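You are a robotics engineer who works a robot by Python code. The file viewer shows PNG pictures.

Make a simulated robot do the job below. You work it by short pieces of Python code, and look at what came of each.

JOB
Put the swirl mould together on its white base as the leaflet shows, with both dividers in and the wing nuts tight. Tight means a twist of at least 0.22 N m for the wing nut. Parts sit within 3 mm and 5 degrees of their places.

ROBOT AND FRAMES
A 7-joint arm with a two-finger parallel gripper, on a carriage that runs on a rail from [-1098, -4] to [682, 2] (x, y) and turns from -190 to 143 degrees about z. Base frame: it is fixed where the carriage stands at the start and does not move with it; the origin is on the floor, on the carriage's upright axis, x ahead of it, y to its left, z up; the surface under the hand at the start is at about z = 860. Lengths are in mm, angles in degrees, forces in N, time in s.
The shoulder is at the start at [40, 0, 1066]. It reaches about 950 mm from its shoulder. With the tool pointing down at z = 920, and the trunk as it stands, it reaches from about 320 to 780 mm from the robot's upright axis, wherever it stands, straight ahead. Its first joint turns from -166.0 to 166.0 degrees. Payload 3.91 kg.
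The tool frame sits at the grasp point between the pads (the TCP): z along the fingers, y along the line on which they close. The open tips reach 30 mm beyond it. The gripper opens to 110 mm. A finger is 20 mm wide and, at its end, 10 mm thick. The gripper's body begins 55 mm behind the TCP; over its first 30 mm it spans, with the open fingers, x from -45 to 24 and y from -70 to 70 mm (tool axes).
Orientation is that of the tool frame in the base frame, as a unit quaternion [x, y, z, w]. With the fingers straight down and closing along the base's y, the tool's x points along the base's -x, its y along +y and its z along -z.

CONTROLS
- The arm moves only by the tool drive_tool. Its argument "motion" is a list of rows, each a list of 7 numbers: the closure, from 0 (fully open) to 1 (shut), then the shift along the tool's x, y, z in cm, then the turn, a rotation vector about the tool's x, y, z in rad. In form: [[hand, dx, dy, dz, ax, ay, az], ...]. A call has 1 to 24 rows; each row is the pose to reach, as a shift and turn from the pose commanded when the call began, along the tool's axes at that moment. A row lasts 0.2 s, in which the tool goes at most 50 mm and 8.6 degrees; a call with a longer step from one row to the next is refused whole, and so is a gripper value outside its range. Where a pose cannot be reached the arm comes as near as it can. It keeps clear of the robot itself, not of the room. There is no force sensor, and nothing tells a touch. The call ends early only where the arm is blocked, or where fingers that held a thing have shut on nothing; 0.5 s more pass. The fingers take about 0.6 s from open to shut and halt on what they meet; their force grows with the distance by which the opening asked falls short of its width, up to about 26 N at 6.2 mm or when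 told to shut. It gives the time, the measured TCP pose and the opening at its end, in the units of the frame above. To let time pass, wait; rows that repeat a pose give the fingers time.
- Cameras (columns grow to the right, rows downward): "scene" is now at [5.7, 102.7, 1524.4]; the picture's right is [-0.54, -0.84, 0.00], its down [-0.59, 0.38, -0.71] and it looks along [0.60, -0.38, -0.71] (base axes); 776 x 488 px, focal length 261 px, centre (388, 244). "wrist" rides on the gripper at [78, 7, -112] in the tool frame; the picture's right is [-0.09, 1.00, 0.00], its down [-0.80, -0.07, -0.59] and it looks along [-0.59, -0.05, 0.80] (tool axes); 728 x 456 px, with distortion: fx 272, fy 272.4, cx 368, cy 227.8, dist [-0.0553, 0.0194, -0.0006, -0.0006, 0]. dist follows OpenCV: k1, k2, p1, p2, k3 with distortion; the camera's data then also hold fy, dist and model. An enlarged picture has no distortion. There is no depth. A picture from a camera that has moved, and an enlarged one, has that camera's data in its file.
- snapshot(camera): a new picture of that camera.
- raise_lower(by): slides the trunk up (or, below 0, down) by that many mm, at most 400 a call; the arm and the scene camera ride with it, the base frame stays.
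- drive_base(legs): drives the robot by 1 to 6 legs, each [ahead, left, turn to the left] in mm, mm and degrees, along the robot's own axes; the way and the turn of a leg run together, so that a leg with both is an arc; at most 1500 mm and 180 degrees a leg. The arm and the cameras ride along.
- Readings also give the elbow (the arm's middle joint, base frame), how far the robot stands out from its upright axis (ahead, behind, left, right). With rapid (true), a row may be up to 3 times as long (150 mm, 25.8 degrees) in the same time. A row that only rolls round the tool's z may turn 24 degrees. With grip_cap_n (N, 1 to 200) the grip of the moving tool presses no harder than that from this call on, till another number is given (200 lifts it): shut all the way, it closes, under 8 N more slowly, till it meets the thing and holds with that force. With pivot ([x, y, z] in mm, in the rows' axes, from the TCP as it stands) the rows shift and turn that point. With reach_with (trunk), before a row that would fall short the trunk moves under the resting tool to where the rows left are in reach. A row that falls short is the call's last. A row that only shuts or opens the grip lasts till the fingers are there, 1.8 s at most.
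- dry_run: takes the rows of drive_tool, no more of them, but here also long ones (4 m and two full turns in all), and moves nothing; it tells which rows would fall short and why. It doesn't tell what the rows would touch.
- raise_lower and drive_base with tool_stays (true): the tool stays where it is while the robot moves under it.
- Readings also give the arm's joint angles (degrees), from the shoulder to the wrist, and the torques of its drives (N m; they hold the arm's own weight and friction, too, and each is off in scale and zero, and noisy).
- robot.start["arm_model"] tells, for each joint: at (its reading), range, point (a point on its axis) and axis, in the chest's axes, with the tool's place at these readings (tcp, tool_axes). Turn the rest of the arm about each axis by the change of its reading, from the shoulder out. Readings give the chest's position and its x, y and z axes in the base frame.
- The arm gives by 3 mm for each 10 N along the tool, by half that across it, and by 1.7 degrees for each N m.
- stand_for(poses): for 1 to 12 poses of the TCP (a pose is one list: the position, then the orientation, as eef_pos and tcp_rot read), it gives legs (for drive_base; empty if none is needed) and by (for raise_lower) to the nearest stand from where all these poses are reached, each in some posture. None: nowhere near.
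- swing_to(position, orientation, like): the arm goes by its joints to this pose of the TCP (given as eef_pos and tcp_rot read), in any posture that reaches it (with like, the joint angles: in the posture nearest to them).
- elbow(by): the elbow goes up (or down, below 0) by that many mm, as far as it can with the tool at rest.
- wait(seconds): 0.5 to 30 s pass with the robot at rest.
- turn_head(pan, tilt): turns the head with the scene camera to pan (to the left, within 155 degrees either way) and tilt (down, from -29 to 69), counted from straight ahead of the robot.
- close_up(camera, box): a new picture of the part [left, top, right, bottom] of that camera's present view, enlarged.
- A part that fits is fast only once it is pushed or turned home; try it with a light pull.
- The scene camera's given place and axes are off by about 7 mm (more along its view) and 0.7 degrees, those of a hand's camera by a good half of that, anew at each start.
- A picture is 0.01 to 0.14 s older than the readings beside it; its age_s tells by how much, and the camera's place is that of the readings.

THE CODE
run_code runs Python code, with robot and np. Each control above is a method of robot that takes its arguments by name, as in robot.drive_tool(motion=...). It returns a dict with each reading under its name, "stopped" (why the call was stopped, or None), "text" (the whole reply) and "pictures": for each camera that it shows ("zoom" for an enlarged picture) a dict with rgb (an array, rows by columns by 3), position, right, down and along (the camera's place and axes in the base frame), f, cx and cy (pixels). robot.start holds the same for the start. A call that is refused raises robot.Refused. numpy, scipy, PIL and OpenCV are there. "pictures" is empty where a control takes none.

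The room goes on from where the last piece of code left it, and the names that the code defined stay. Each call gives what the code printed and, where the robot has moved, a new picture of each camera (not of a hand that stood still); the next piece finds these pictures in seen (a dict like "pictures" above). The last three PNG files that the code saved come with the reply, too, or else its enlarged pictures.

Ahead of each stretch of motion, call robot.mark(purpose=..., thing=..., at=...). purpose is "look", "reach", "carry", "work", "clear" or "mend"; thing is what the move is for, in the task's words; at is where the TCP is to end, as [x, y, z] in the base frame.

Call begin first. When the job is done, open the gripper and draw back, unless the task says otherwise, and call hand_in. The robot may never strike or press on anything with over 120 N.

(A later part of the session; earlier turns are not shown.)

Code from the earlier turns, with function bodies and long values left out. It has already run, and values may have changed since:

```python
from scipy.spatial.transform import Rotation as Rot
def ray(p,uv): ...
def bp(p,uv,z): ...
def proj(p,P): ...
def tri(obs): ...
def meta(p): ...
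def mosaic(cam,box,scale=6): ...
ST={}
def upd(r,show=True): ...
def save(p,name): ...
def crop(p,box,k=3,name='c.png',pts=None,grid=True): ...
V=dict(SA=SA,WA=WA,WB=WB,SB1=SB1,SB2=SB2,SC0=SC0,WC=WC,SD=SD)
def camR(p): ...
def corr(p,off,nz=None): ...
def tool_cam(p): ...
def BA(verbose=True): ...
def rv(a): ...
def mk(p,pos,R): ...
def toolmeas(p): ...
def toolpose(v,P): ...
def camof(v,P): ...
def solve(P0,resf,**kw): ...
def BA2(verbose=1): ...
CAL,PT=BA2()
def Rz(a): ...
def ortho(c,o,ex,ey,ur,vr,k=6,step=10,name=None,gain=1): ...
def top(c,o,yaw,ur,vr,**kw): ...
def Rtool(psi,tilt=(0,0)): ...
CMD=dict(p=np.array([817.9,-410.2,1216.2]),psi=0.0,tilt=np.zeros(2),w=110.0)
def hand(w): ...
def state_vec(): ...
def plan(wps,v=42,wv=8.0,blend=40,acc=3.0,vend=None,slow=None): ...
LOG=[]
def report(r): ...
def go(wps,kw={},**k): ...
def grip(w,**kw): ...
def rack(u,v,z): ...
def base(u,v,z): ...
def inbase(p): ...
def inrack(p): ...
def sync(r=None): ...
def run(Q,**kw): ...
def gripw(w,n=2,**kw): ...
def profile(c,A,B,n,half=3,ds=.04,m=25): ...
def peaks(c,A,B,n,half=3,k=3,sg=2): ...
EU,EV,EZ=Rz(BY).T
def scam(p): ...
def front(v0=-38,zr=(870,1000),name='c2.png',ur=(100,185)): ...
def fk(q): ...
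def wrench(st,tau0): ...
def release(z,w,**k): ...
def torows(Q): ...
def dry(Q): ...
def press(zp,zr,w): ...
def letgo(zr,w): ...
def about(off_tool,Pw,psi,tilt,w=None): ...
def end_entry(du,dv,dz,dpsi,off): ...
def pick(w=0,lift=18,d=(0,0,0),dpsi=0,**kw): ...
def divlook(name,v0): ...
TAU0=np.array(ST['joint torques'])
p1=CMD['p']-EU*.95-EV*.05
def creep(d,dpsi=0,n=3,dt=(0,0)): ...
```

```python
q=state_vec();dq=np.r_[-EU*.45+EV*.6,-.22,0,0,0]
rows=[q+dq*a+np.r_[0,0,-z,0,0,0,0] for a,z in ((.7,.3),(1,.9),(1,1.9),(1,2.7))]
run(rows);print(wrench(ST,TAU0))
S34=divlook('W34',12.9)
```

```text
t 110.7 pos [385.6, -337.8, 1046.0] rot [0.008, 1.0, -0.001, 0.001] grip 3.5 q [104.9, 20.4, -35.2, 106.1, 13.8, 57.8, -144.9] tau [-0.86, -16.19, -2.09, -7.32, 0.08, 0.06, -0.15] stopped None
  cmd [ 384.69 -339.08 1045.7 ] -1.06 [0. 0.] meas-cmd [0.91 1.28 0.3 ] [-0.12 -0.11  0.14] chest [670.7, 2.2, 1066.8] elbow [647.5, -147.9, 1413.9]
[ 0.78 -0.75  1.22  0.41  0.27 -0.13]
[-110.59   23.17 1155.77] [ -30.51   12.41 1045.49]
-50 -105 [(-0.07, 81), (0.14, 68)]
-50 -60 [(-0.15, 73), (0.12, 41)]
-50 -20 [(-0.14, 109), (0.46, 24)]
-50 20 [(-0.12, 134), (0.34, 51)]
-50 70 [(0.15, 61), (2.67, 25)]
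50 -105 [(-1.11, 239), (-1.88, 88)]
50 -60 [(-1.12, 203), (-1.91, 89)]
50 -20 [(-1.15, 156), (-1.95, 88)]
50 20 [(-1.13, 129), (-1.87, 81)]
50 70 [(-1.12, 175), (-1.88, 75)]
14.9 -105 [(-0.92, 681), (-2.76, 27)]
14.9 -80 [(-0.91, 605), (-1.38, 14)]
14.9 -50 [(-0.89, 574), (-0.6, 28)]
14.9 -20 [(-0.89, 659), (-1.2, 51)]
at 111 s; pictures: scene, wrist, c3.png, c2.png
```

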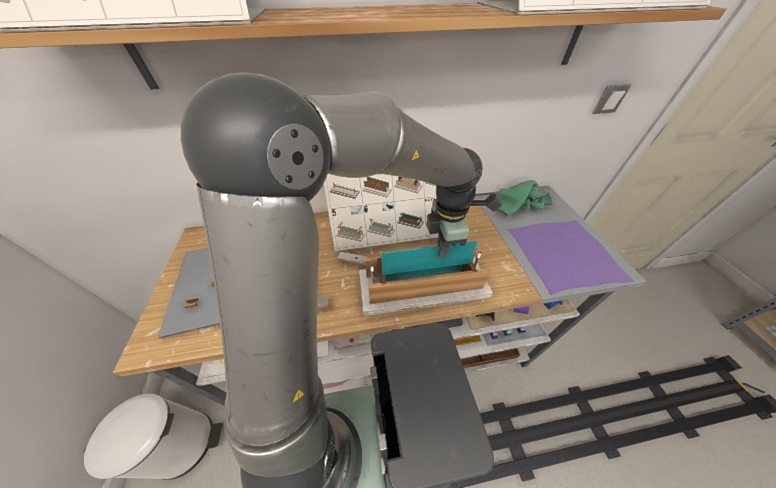

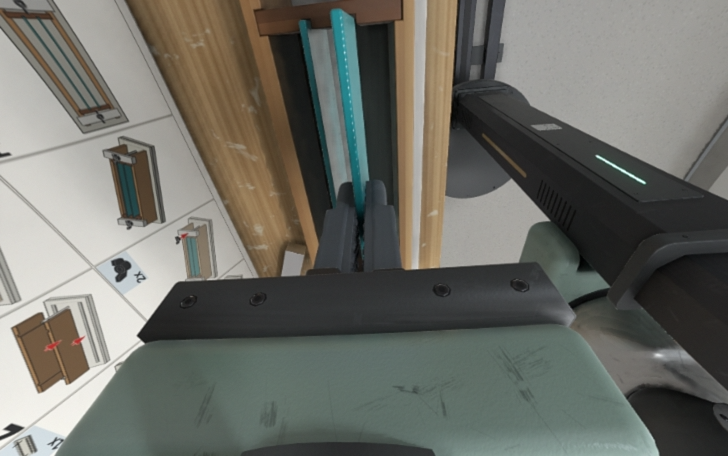

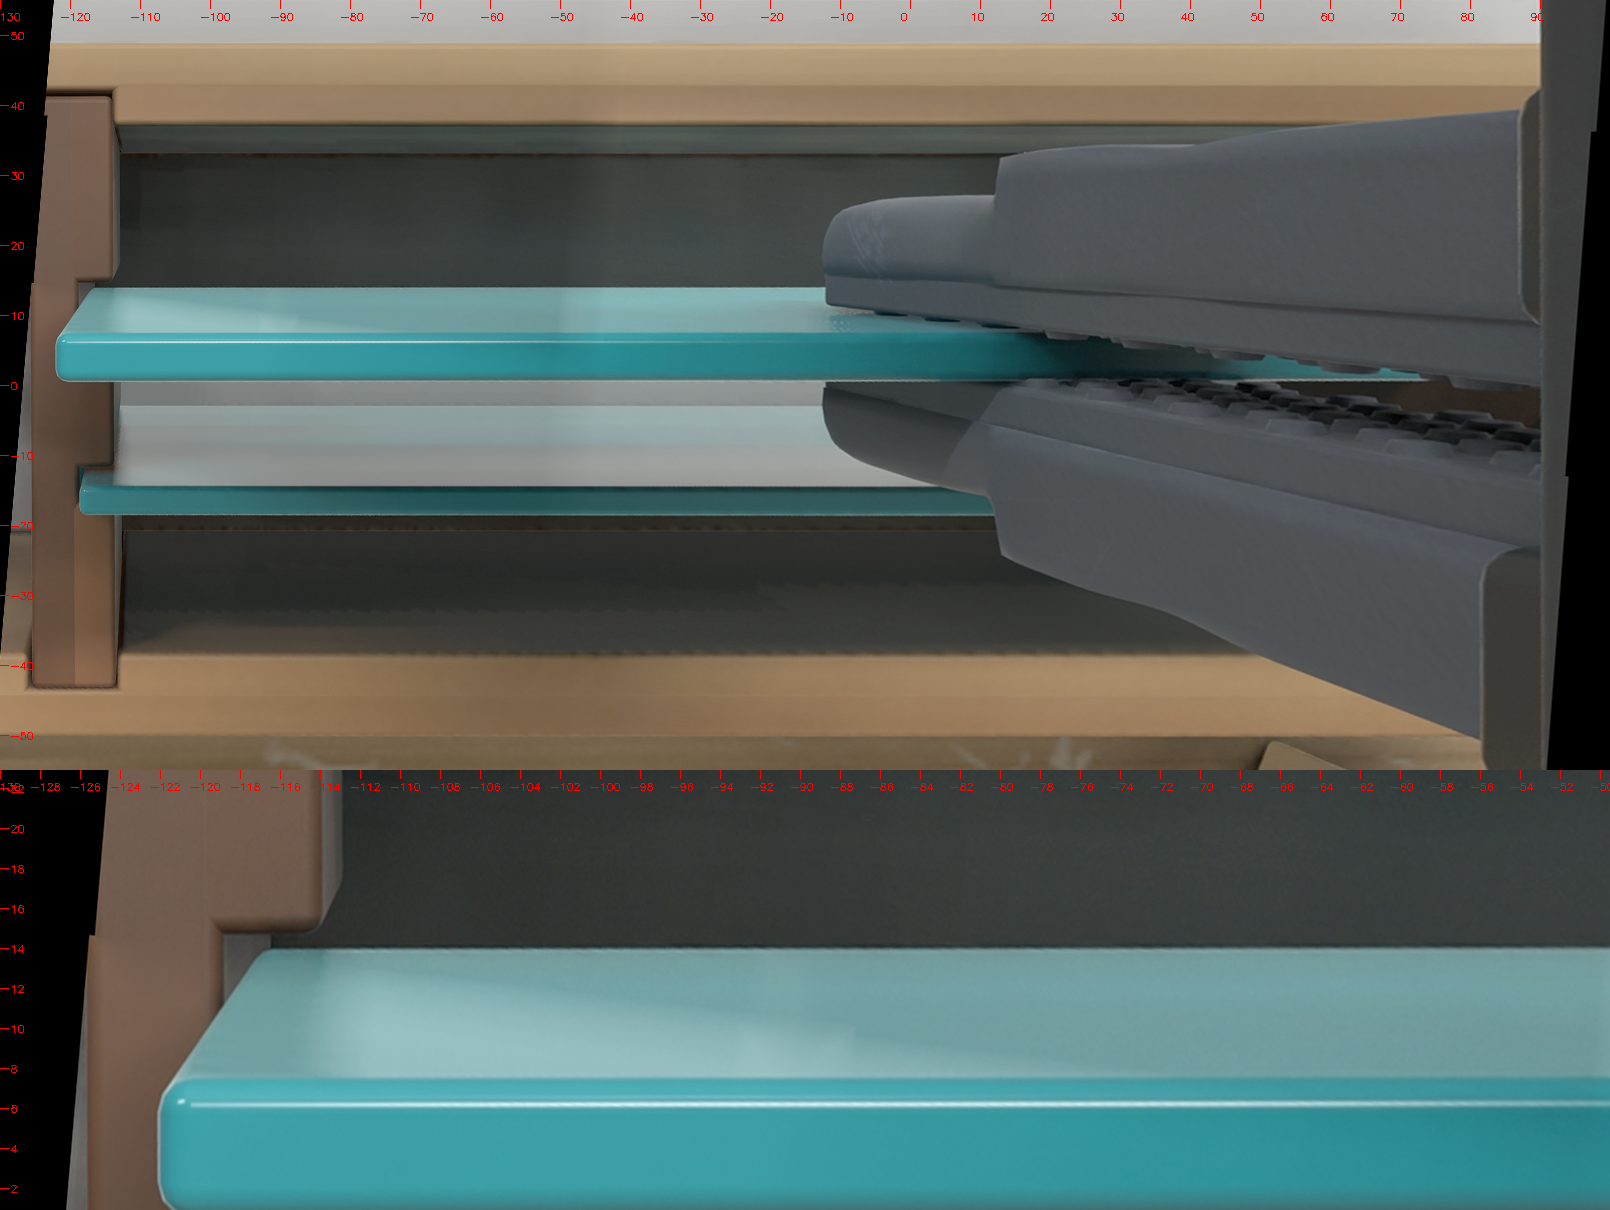

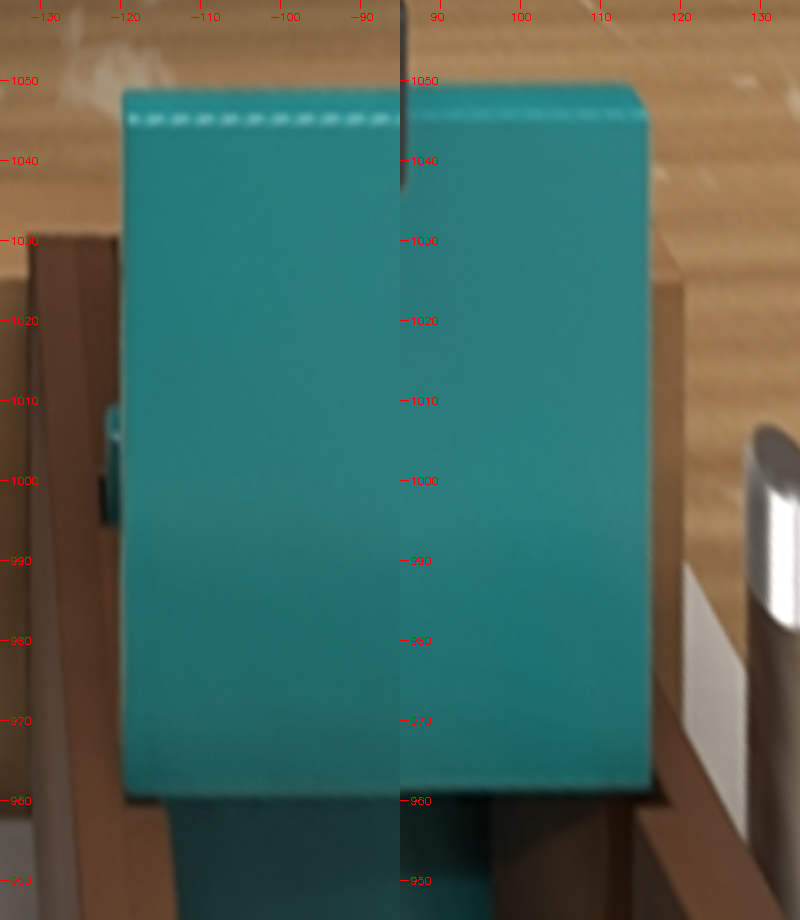

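```python
TAU0=np.mean([l[1]['joint torques'] for l in LOG[-5:]],0)
q=state_vec();dq=np.r_[-EU*.6-EV*.28,-.03,0,0,0]
rows=[q+dq*a+np.r_[0,0,-z,0,0,0,0] for a,z in ((.5,0),(1,.3),(1,1.2),(1,2.2),(1,3))]
run(rows);print(wrench(ST,TAU0))
S35=divlook('W35',12.9)
```

```text
t 112.0 pos [384.8, -338.1, 1042.5] rot [0.009, 1.0, 0.0, 0.0] grip 3.5 q [105.0, 20.7, -35.1, 106.2, 14.0, 57.5, -145.0] tau [-1.2, -16.06, -1.78, -7.57, 0.23, 0.01, -0.14] stopped None
  cmd [ 384.08 -339.35 1042.7 ] -1.09 [0. 0.] meas-cmd [ 0.72  1.25 -0.2 ] [0.   0.   0.06] chest [670.8, 2.3, 1066.8] elbow [646.3, -149.1, 1409.4]
[ 0.23  0.73  0.03  0.1   0.18 -0.04]
[-110.22   23.45 1152.66] [ -30.38   12.75 1042.2 ]
-50 -105 [(0.73, 80), (0.96, 65)]
-50 -60 [(0.62, 66), (0.87, 40)]
-50 -20 [(0.61, 121), (1.19, 19)]
-50 20 [(0.59, 125), (1.06, 55)]
-50 70 [(0.79, 57), (2.72, 25)]
50 -105 [(-0.44, 238), (-1.22, 85)]
50 -60 [(-0.52, 210), (-1.33, 91)]
50 -20 [(-0.59, 152), (-1.39, 86)]
50 20 [(-0.64, 150), (-1.39, 82)]
50 70 [(-0.72, 176), (-1.47, 62)]
14.9 -105 [(-0.09, 675), (-0.53, 31)]
14.9 -80 [(-0.14, 646), (-0.63, 22)]
14.9 -50 [(-0.17, 589), (0.12, 27)]
14.9 -20 [(-0.23, 607), (-0.53, 41)]
at 112 s; pictures: scene, wrist, c3.png, c2.png
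```

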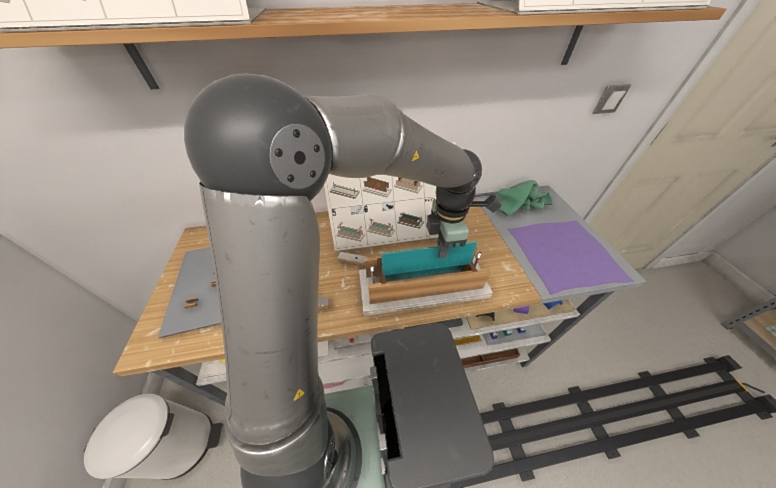

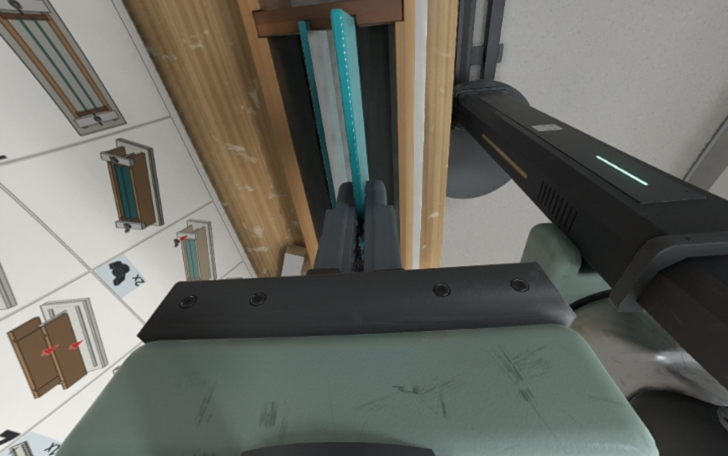

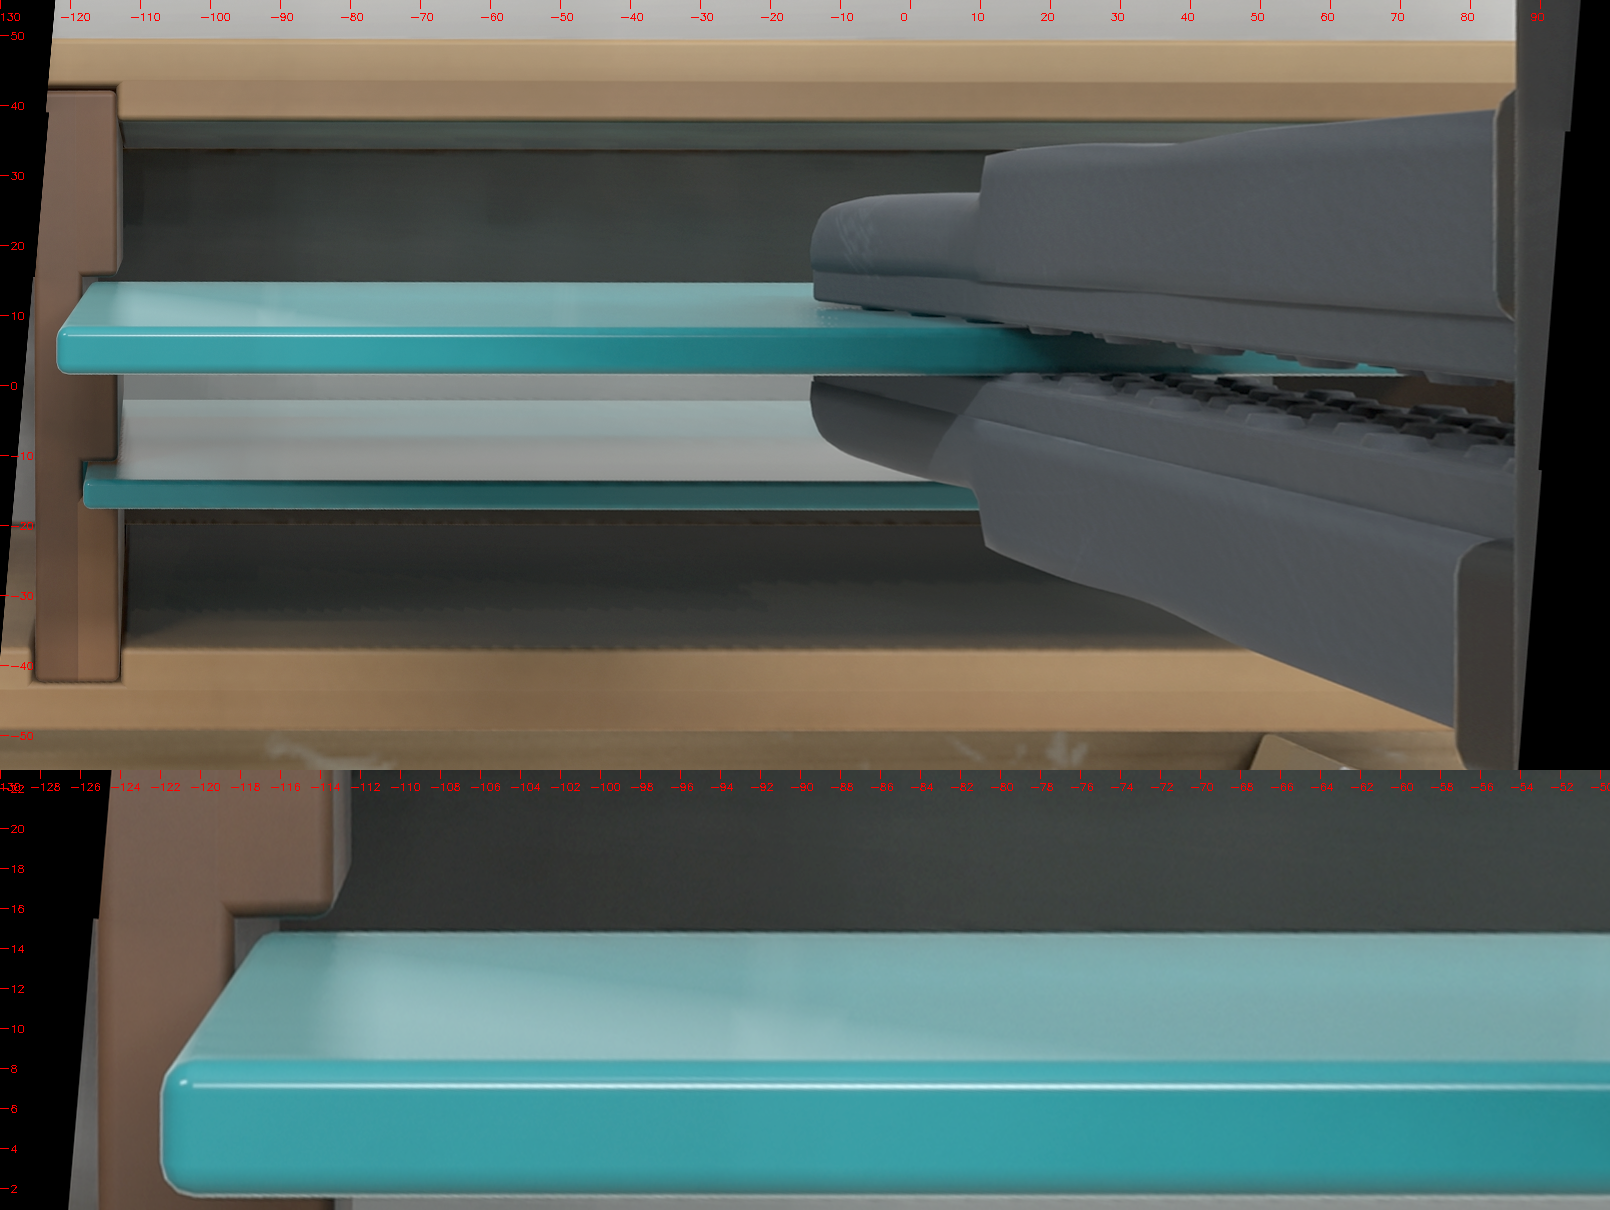

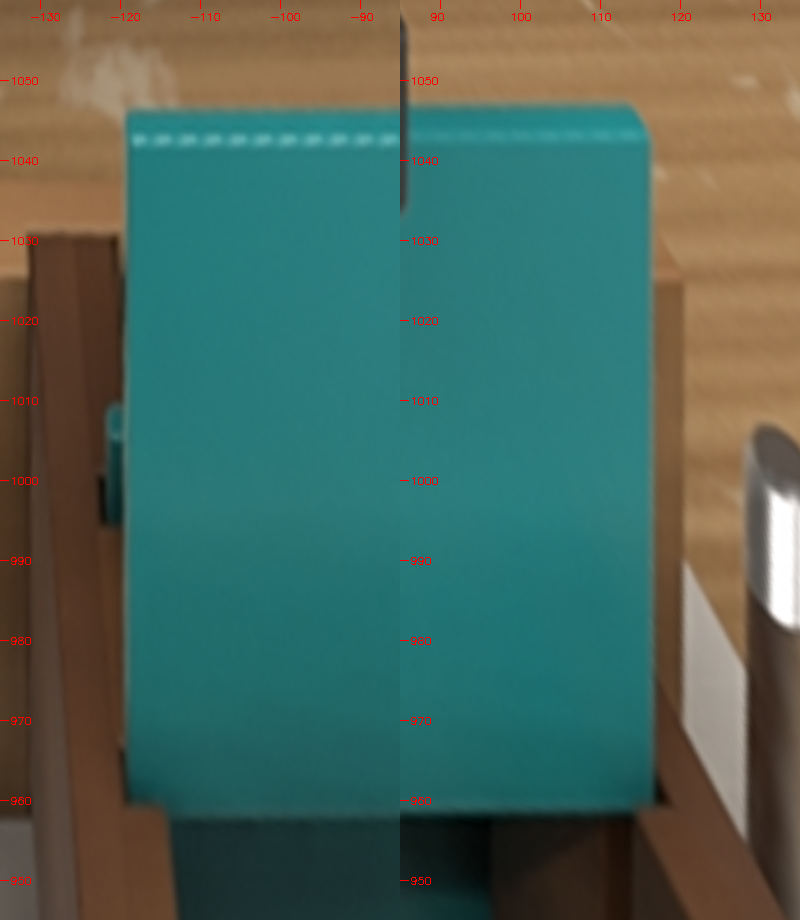

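```python
p1=CMD['p']-EU*.25
def free(lim=3):
    wr=wrench(ST,TAU0);Rm=Rot.from_quat(ST['tcp_rot']).as_matrix();e=np.degrees(Rot.from_matrix(Rm@Rtool(CMD['psi'],CMD['tilt']).T).as_rotvec())
    print('wrench',wr);return wr[2]<lim and ST['eef_pos'][2]-CMD['p'][2]<1.8 and np.abs(e[:2]).max()<.6
go([dict(p=np.r_[p1[:2],1025])],v=5,acc=1.5)
if free():
    go([dict(p=np.r_[p1[:2],972.5])],v=9,acc=2);free()
S36=divlook('W36',12.9)
```

```text
t 113.3 pos [384.2, -338.6, 1025.3] rot [0.008, 1.0, 0.001, 0.001] grip 3.5 q [105.8, 22.3, -34.4, 107.3, 15.2, 55.1, -146.1] tau [-0.94, -16.81, -2.15, -7.5, 0.17, 0.02, -0.09] stopped None
  cmd [ 383.83 -339.34 1025.  ] -1.09 [0. 0.] meas-cmd [0.37 0.74 0.3 ] [ 0.11 -0.12  0.17] chest [670.7, 2.2, 1066.8] elbow [642.2, -158.5, 1405.5]
wrench [-0.8  -0.97 -1.13  0.36 -0.08  0.01]
t 115.2 pos [383.2, -338.7, 972.2] rot [0.009, 1.0, 0.0, 0.001] grip 3.5 q [108.2, 26.8, -32.0, 110.2, 18.9, 48.2, -149.2] tau [-0.72, -17.57, -2.67, -6.42, -0.05, -0.17, -0.19] stopped None
  cmd [ 383.83 -339.34  972.5 ] -1.09 [0. 0.] meas-cmd [-0.63  0.64 -0.3 ] [-0.   -0.11  0.06] chest [670.8, 2.2, 1066.8] elbow [632.1, -183.8, 1390.6]
wrench [-3.96 -5.35 -1.59  1.19 -0.99 -0.08]
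[-112.61   22.4  1081.68] [-32.55  11.71 971.38]
-50 -105 []
-50 -60 [(0.19, 136), (-0.09, 78)]
-50 -20 [(0.12, 244), (-0.47, 30)]
-50 20 []
-50 70 []
50 -105 [(0.62, 646), (-1.66, 334)]
50 -60 [(0.57, 653), (-1.73, 290)]
50 -20 [(0.54, 642), (-1.76, 212)]
50 20 [(-2.07, 3), (-2.32, 2)]
50 70 []
14.9 -105 [(-2.9, 681), (2.07, 560)]
14.9 -80 [(2.04, 611), (-2.92, 466)]
14.9 -50 [(1.98, 224), (-2.08, 194)]
14.9 -20 [(-2.84, 31), (1.32, 29)]
at 115 s; pictures: scene, wrist, c3.png, c2.png
```

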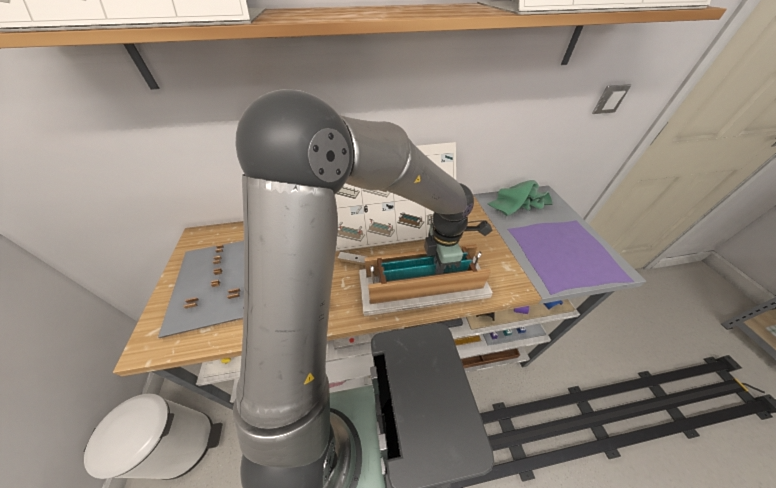

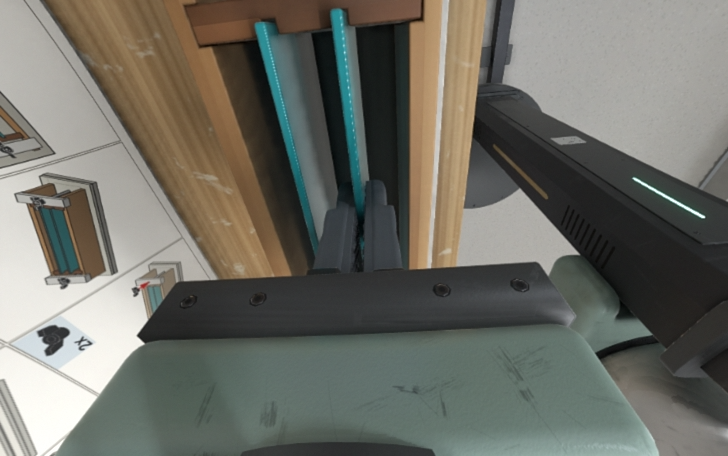

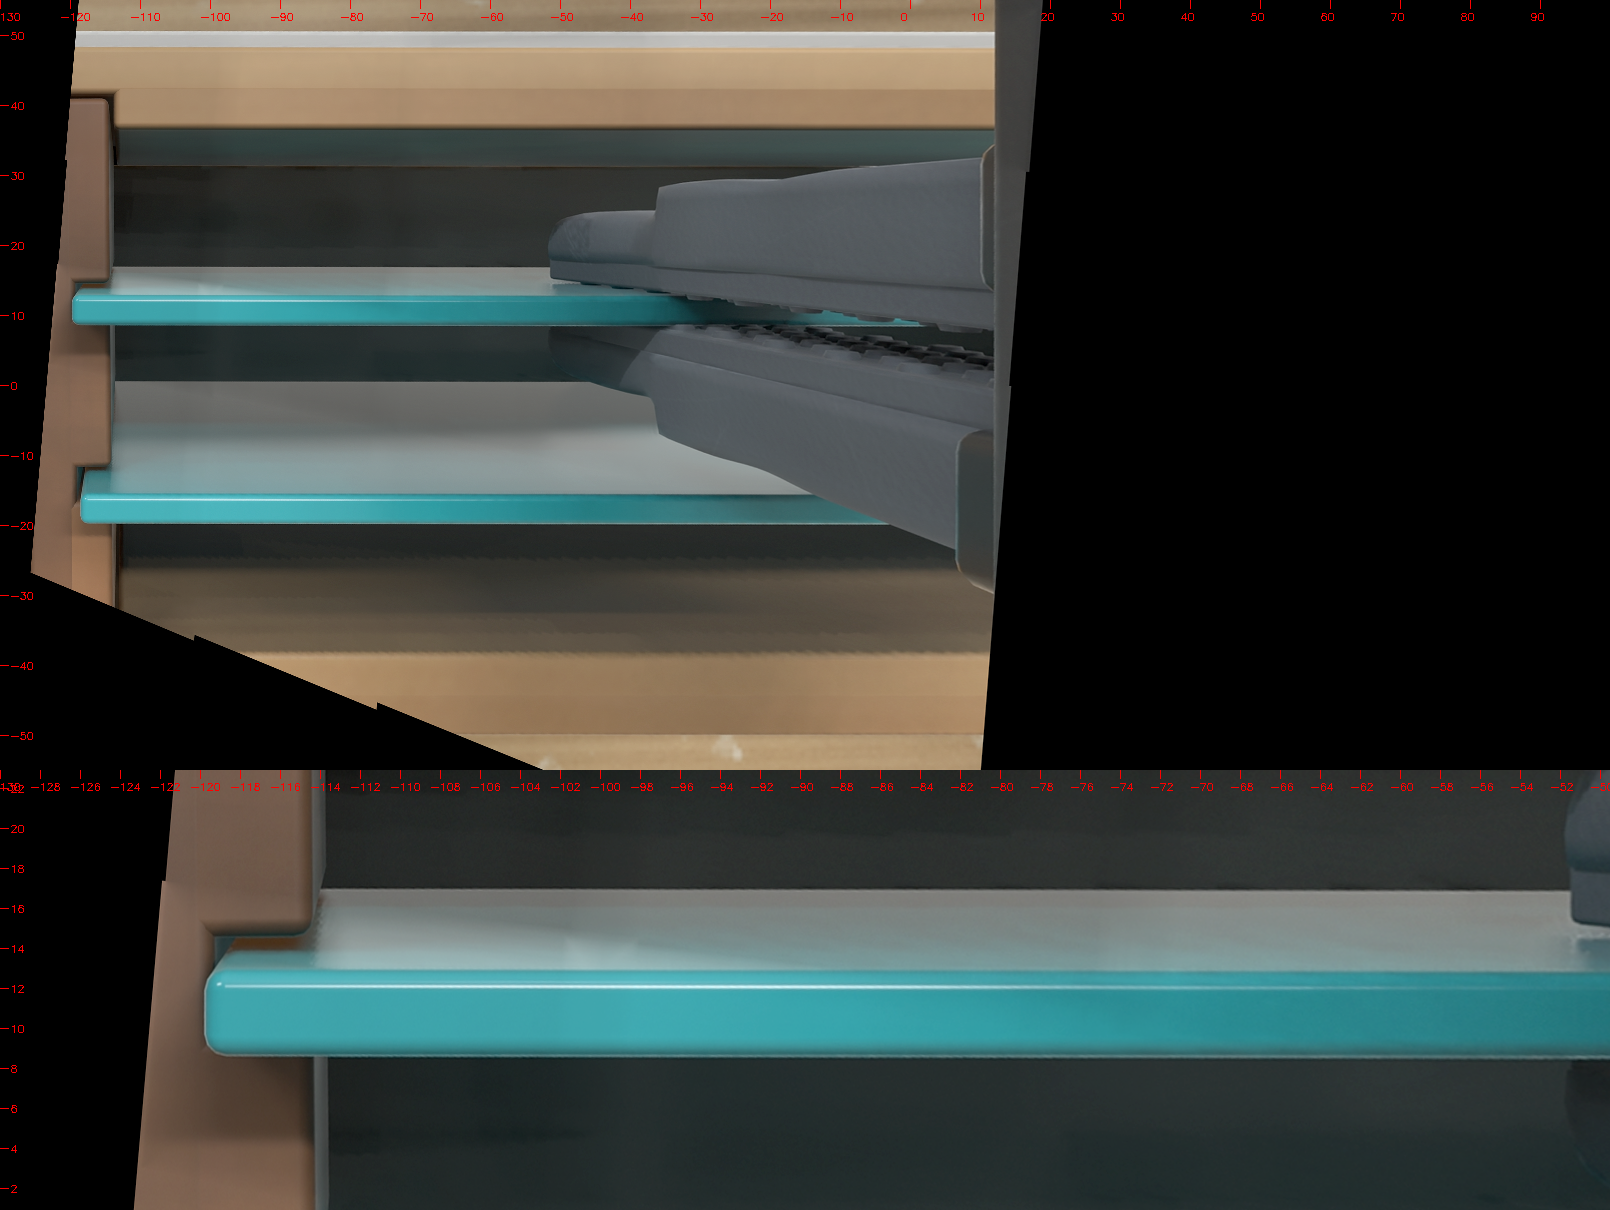

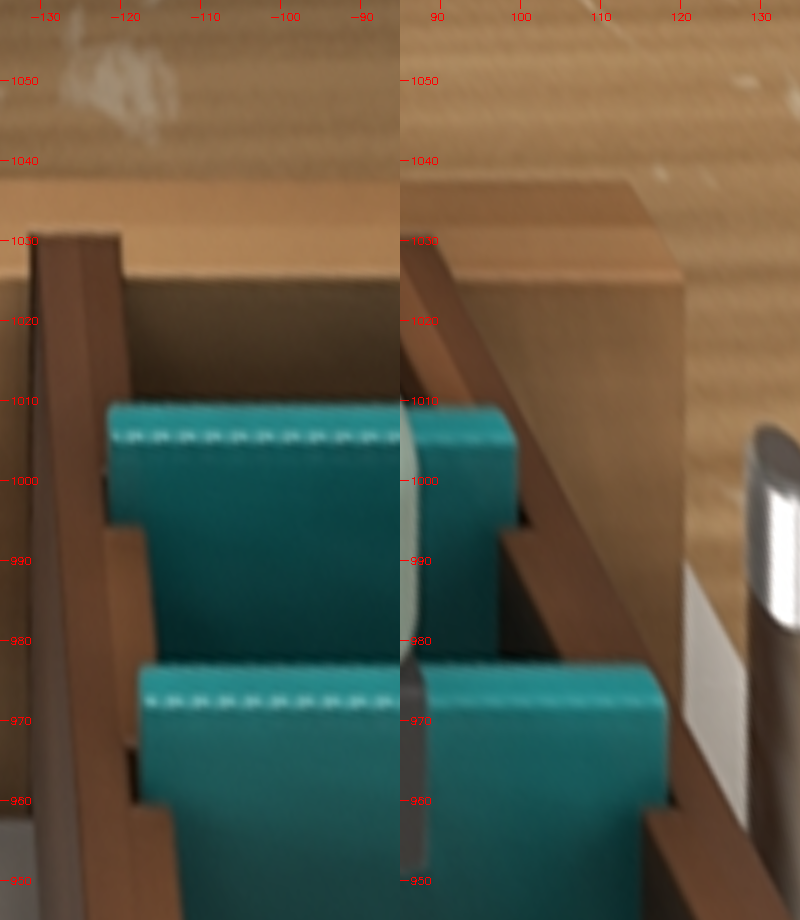

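```python
def baryaw(n): 
    d=PT[n+'3']+PT[n+'4']-PT[n+'1']-PT[n+'2'];return np.degrees(np.arctan2(d[1],d[0]))
yA,yB=baryaw('bA'),baryaw('bB');print(yA,yB)
ims=[]
for n,y,views in (('bAh',yA,['SD']),('bBh',yB,['SD','SB1'])):
    R=Rz(y);o=PT[n]*[1,1,0]+R[:,1]*13
    for v in views: ims.append(ortho(camof(v,CAL),o,-R[:,0],EZ,(-70,70),(852,892),k=10,step=5))
save(np.vstack(ims),'c1.png')
R=Rz(yB)@rv([0,-4,0])
save(np.vstack([top(camof('WB',CAL),PT['bAh'],yA,(-70,70),(-20,20),k=10,step=5),ortho(camof('WB',CAL),PT['bBh'],R[:,0],R[:,1],(-70,70),(-20,20),k=10,step=5),ortho(camof('WC',CAL),PT['bBh'],R[:,0],R[:,1],(-70,70),(-20,20),k=10,step=5)]),'c2.png')
a=np.hstack([top(camof('WC',CAL),PT[n]+[0,0,dz],0,(-28,28),(-28,28),k=8,step=5,gain=1.6) for n in('nA','nB') for dz in (0,11)])
R=Rz(-2);b=np.hstack([ortho(camof(v,CAL),PT['nB']*[1,1,0],-R[:,0],EZ,(-28,28),(853,903),k=16,step=5,gain=1.8) for v in('SD','SB1')])
save(np.vstack([a,b]),'c3.png')
```

```text
-23.163859313270624 -3.348878540735187
at 115 s; pictures: c1.png, c2.png, c3.png
```

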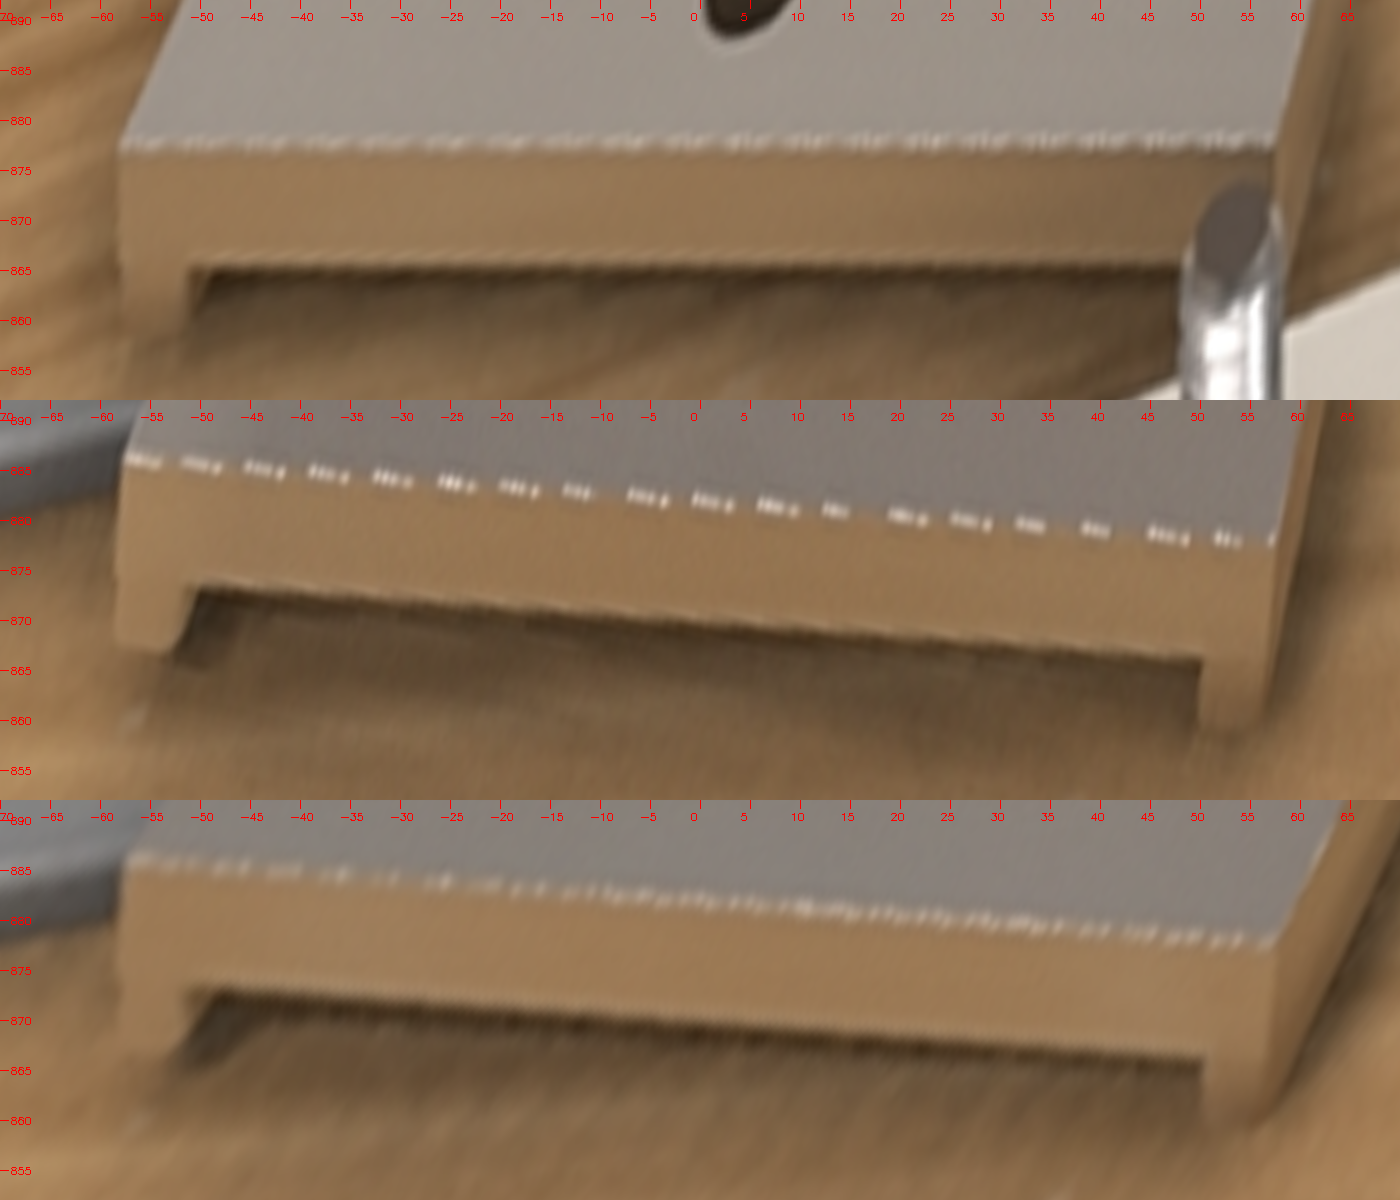

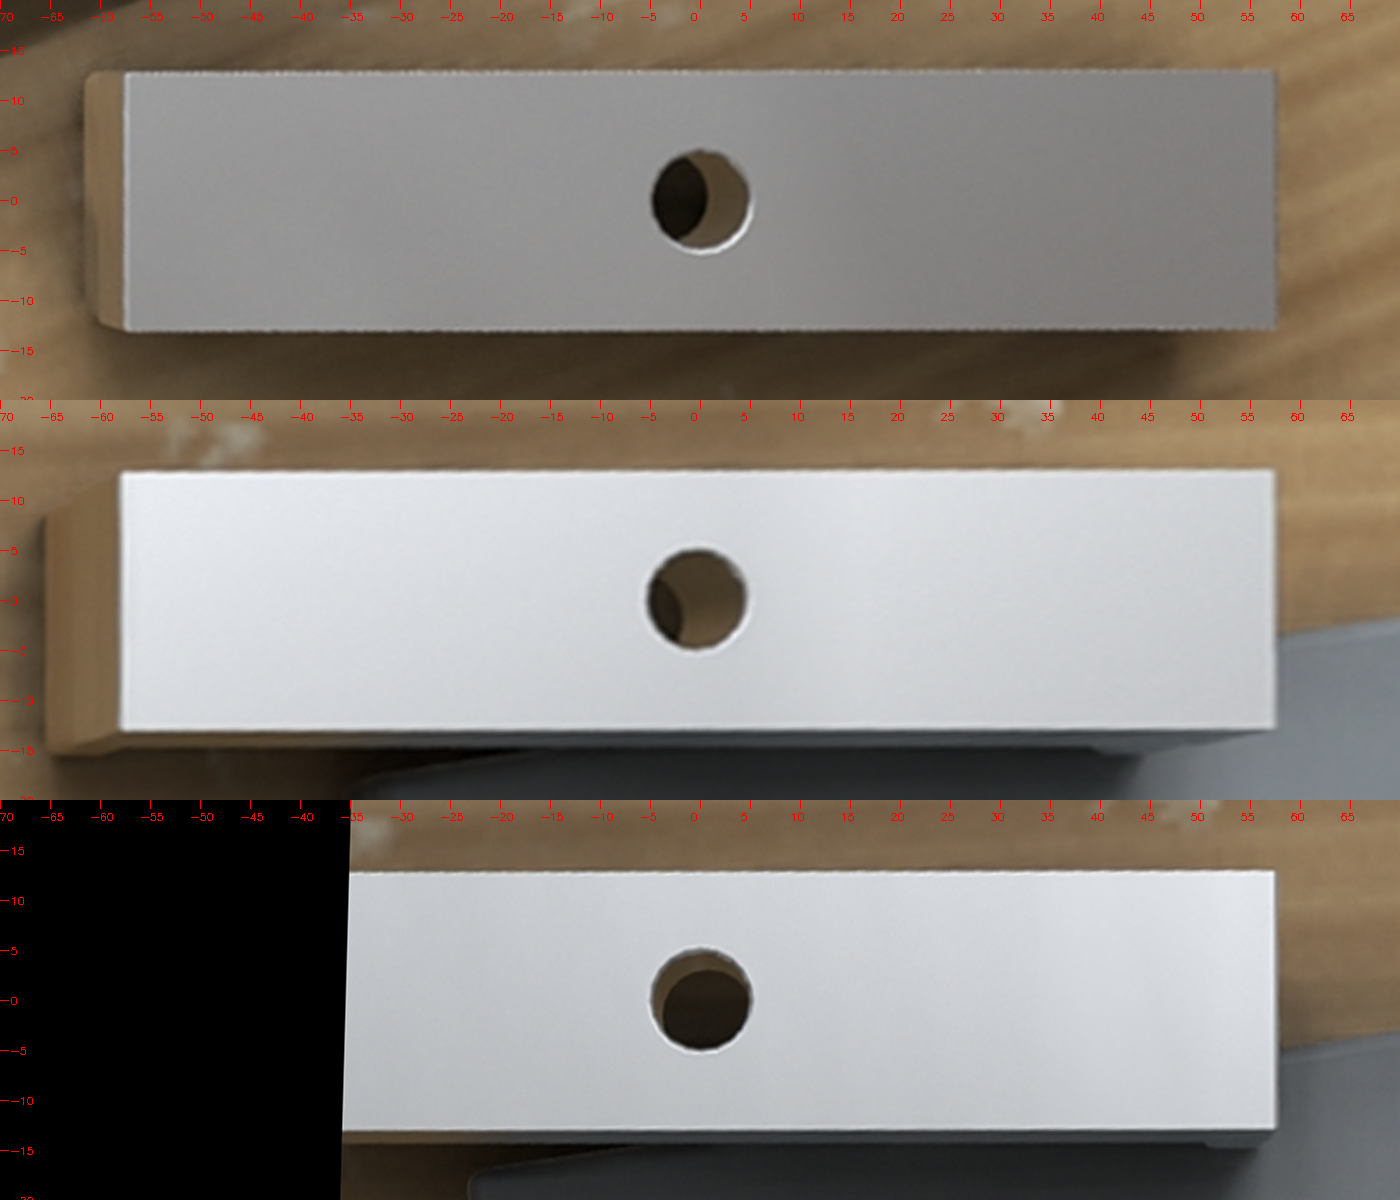

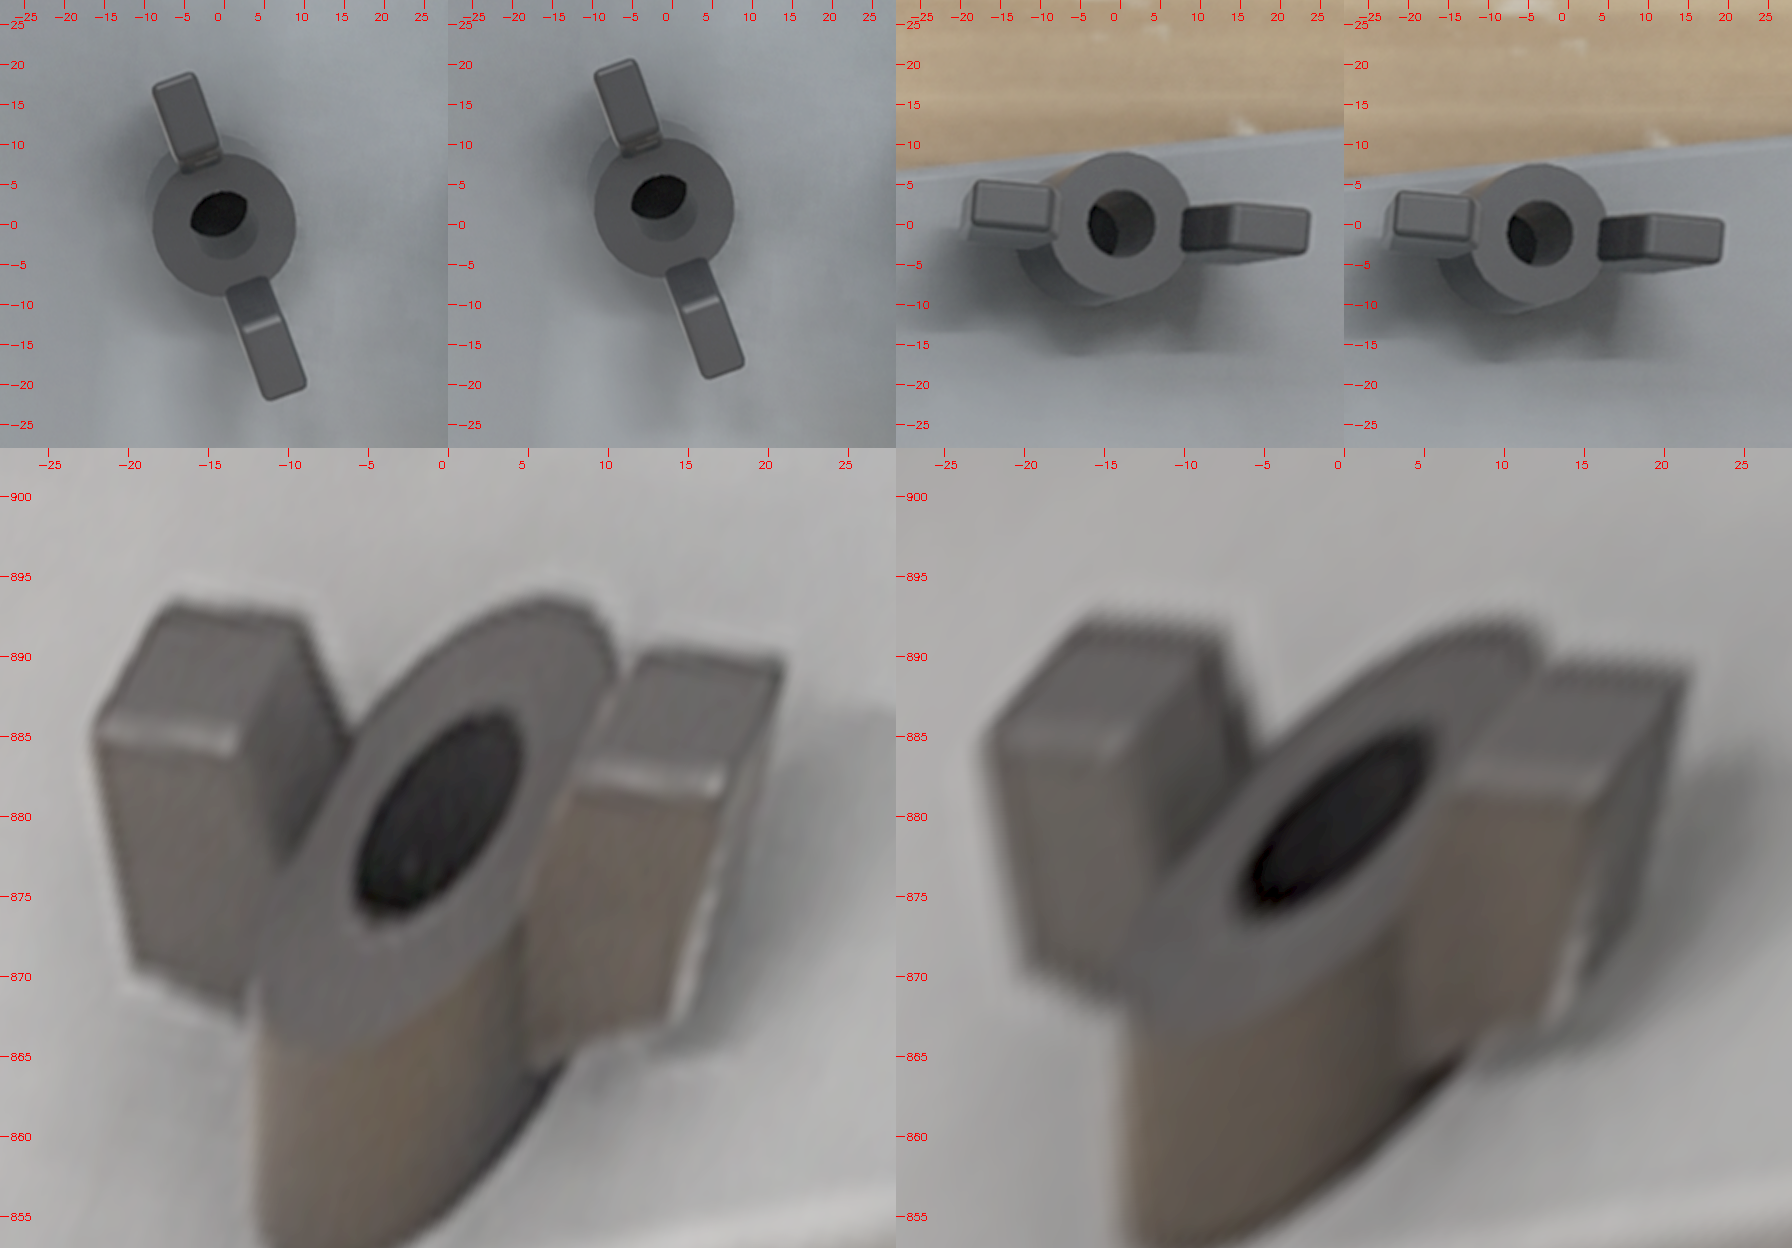

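```python
TAU0=np.array(ST['joint torques'])
robot.mark(purpose='work',thing='second divider',at=np.r_[CMD['p'][:2],971].tolist())
press(967.3,965,26)
robot.mark(purpose='clear',thing='second divider',at=np.r_[CMD['p'][:2],1040].tolist())
letgo(971,17)
g=np.r_[PT['bAh'][:2]+[-.3,-.3],898]
robot.mark(purpose='reach',thing='first clamp bar',at=g.tolist())
Q=plan([dict(p=np.r_[CMD['p'][:2],1045],b=30),dict(p=g+[0,0,145],psi=yA,w=42,b=40),dict(p=g)],v=40,wv=8.2,acc=3.5)
if dry(Q): run(Q)
W37=mosaic('wrist',[270,20,450,275]);V['W37']=W37
def toolview(name,zt,xr,yr,k=10,gain=1,step=5):
    t,R=toolpose(name,CAL);return ortho(camof(name,CAL),t+R@[0,0,zt],-R[:,0],R[:,1],xr,yr,k=k,step=step,gain=gain)
save(toolview('W37',20.5,(-70,60),(-30,30)),'c3.png')
S37=front(14.9,(940,1020),ur=(85,150))
```

```text
t 116.0 pos [382.4, -339.0, 970.5] rot [0.009, 1.0, 0.0, 0.001] grip 3.5 q [108.2, 27.0, -31.9, 110.2, 19.0, 48.2, -149.2] tau [-0.99, -14.43, -0.65, -4.21, 0.26, 0.01, -0.2] stopped None
  cmd [ 383.83 -339.34  967.3 ] -1.09 [0. 0.] meas-cmd [-1.43  0.34  3.2 ] [-0.   -0.11  0.06] chest [670.8, 2.5, 1067.0] elbow [626.8, -182.5, 1388.8]
pressed [-1.16  0.86  7.81  0.11  0.15 -0.02]
t 116.7 pos [385.6, -338.1, 970.4] rot [0.009, 1.0, -0.001, 0.001] grip 17.6 q [108.1, 26.8, -31.9, 110.4, 18.9, 48.0, -149.1] tau [-1.33, -17.74, -2.18, -5.95, 0.02, -0.07, -0.07] stopped None
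  cmd [ 383.83 -339.34  971.  ] -1.09 [0. 0.] meas-cmd [ 1.77  1.24 -0.6 ] [-0.12 -0.11  0.06] chest [670.8, 2.3, 1066.7] elbow [630.0, -181.4, 1391.9]
15 rows; every row is in reach
t 120.2 pos [595.7, -476.1, 898.7] rot [0.201, 0.98, -0.001, 0.001] grip 41.5 q [83.6, 35.8, -25.3, 108.7, 23.0, 40.3, -99.4] tau [-0.96, -19.72, -2.78, -5.7, 0.05, 0.0, -0.14] stopped None
  cmd [ 596.77 -476.4   898.  ] -23.16 [0. 0.] meas-cmd [-1.07  0.3   0.7 ] [-0.14 -0.09 -0.02] chest [670.8, 2.4, 1066.8] elbow [720.0, -247.7, 1353.3]
at 120 s; pictures: scene, wrist, c3.png, c1.png, c2.png
```

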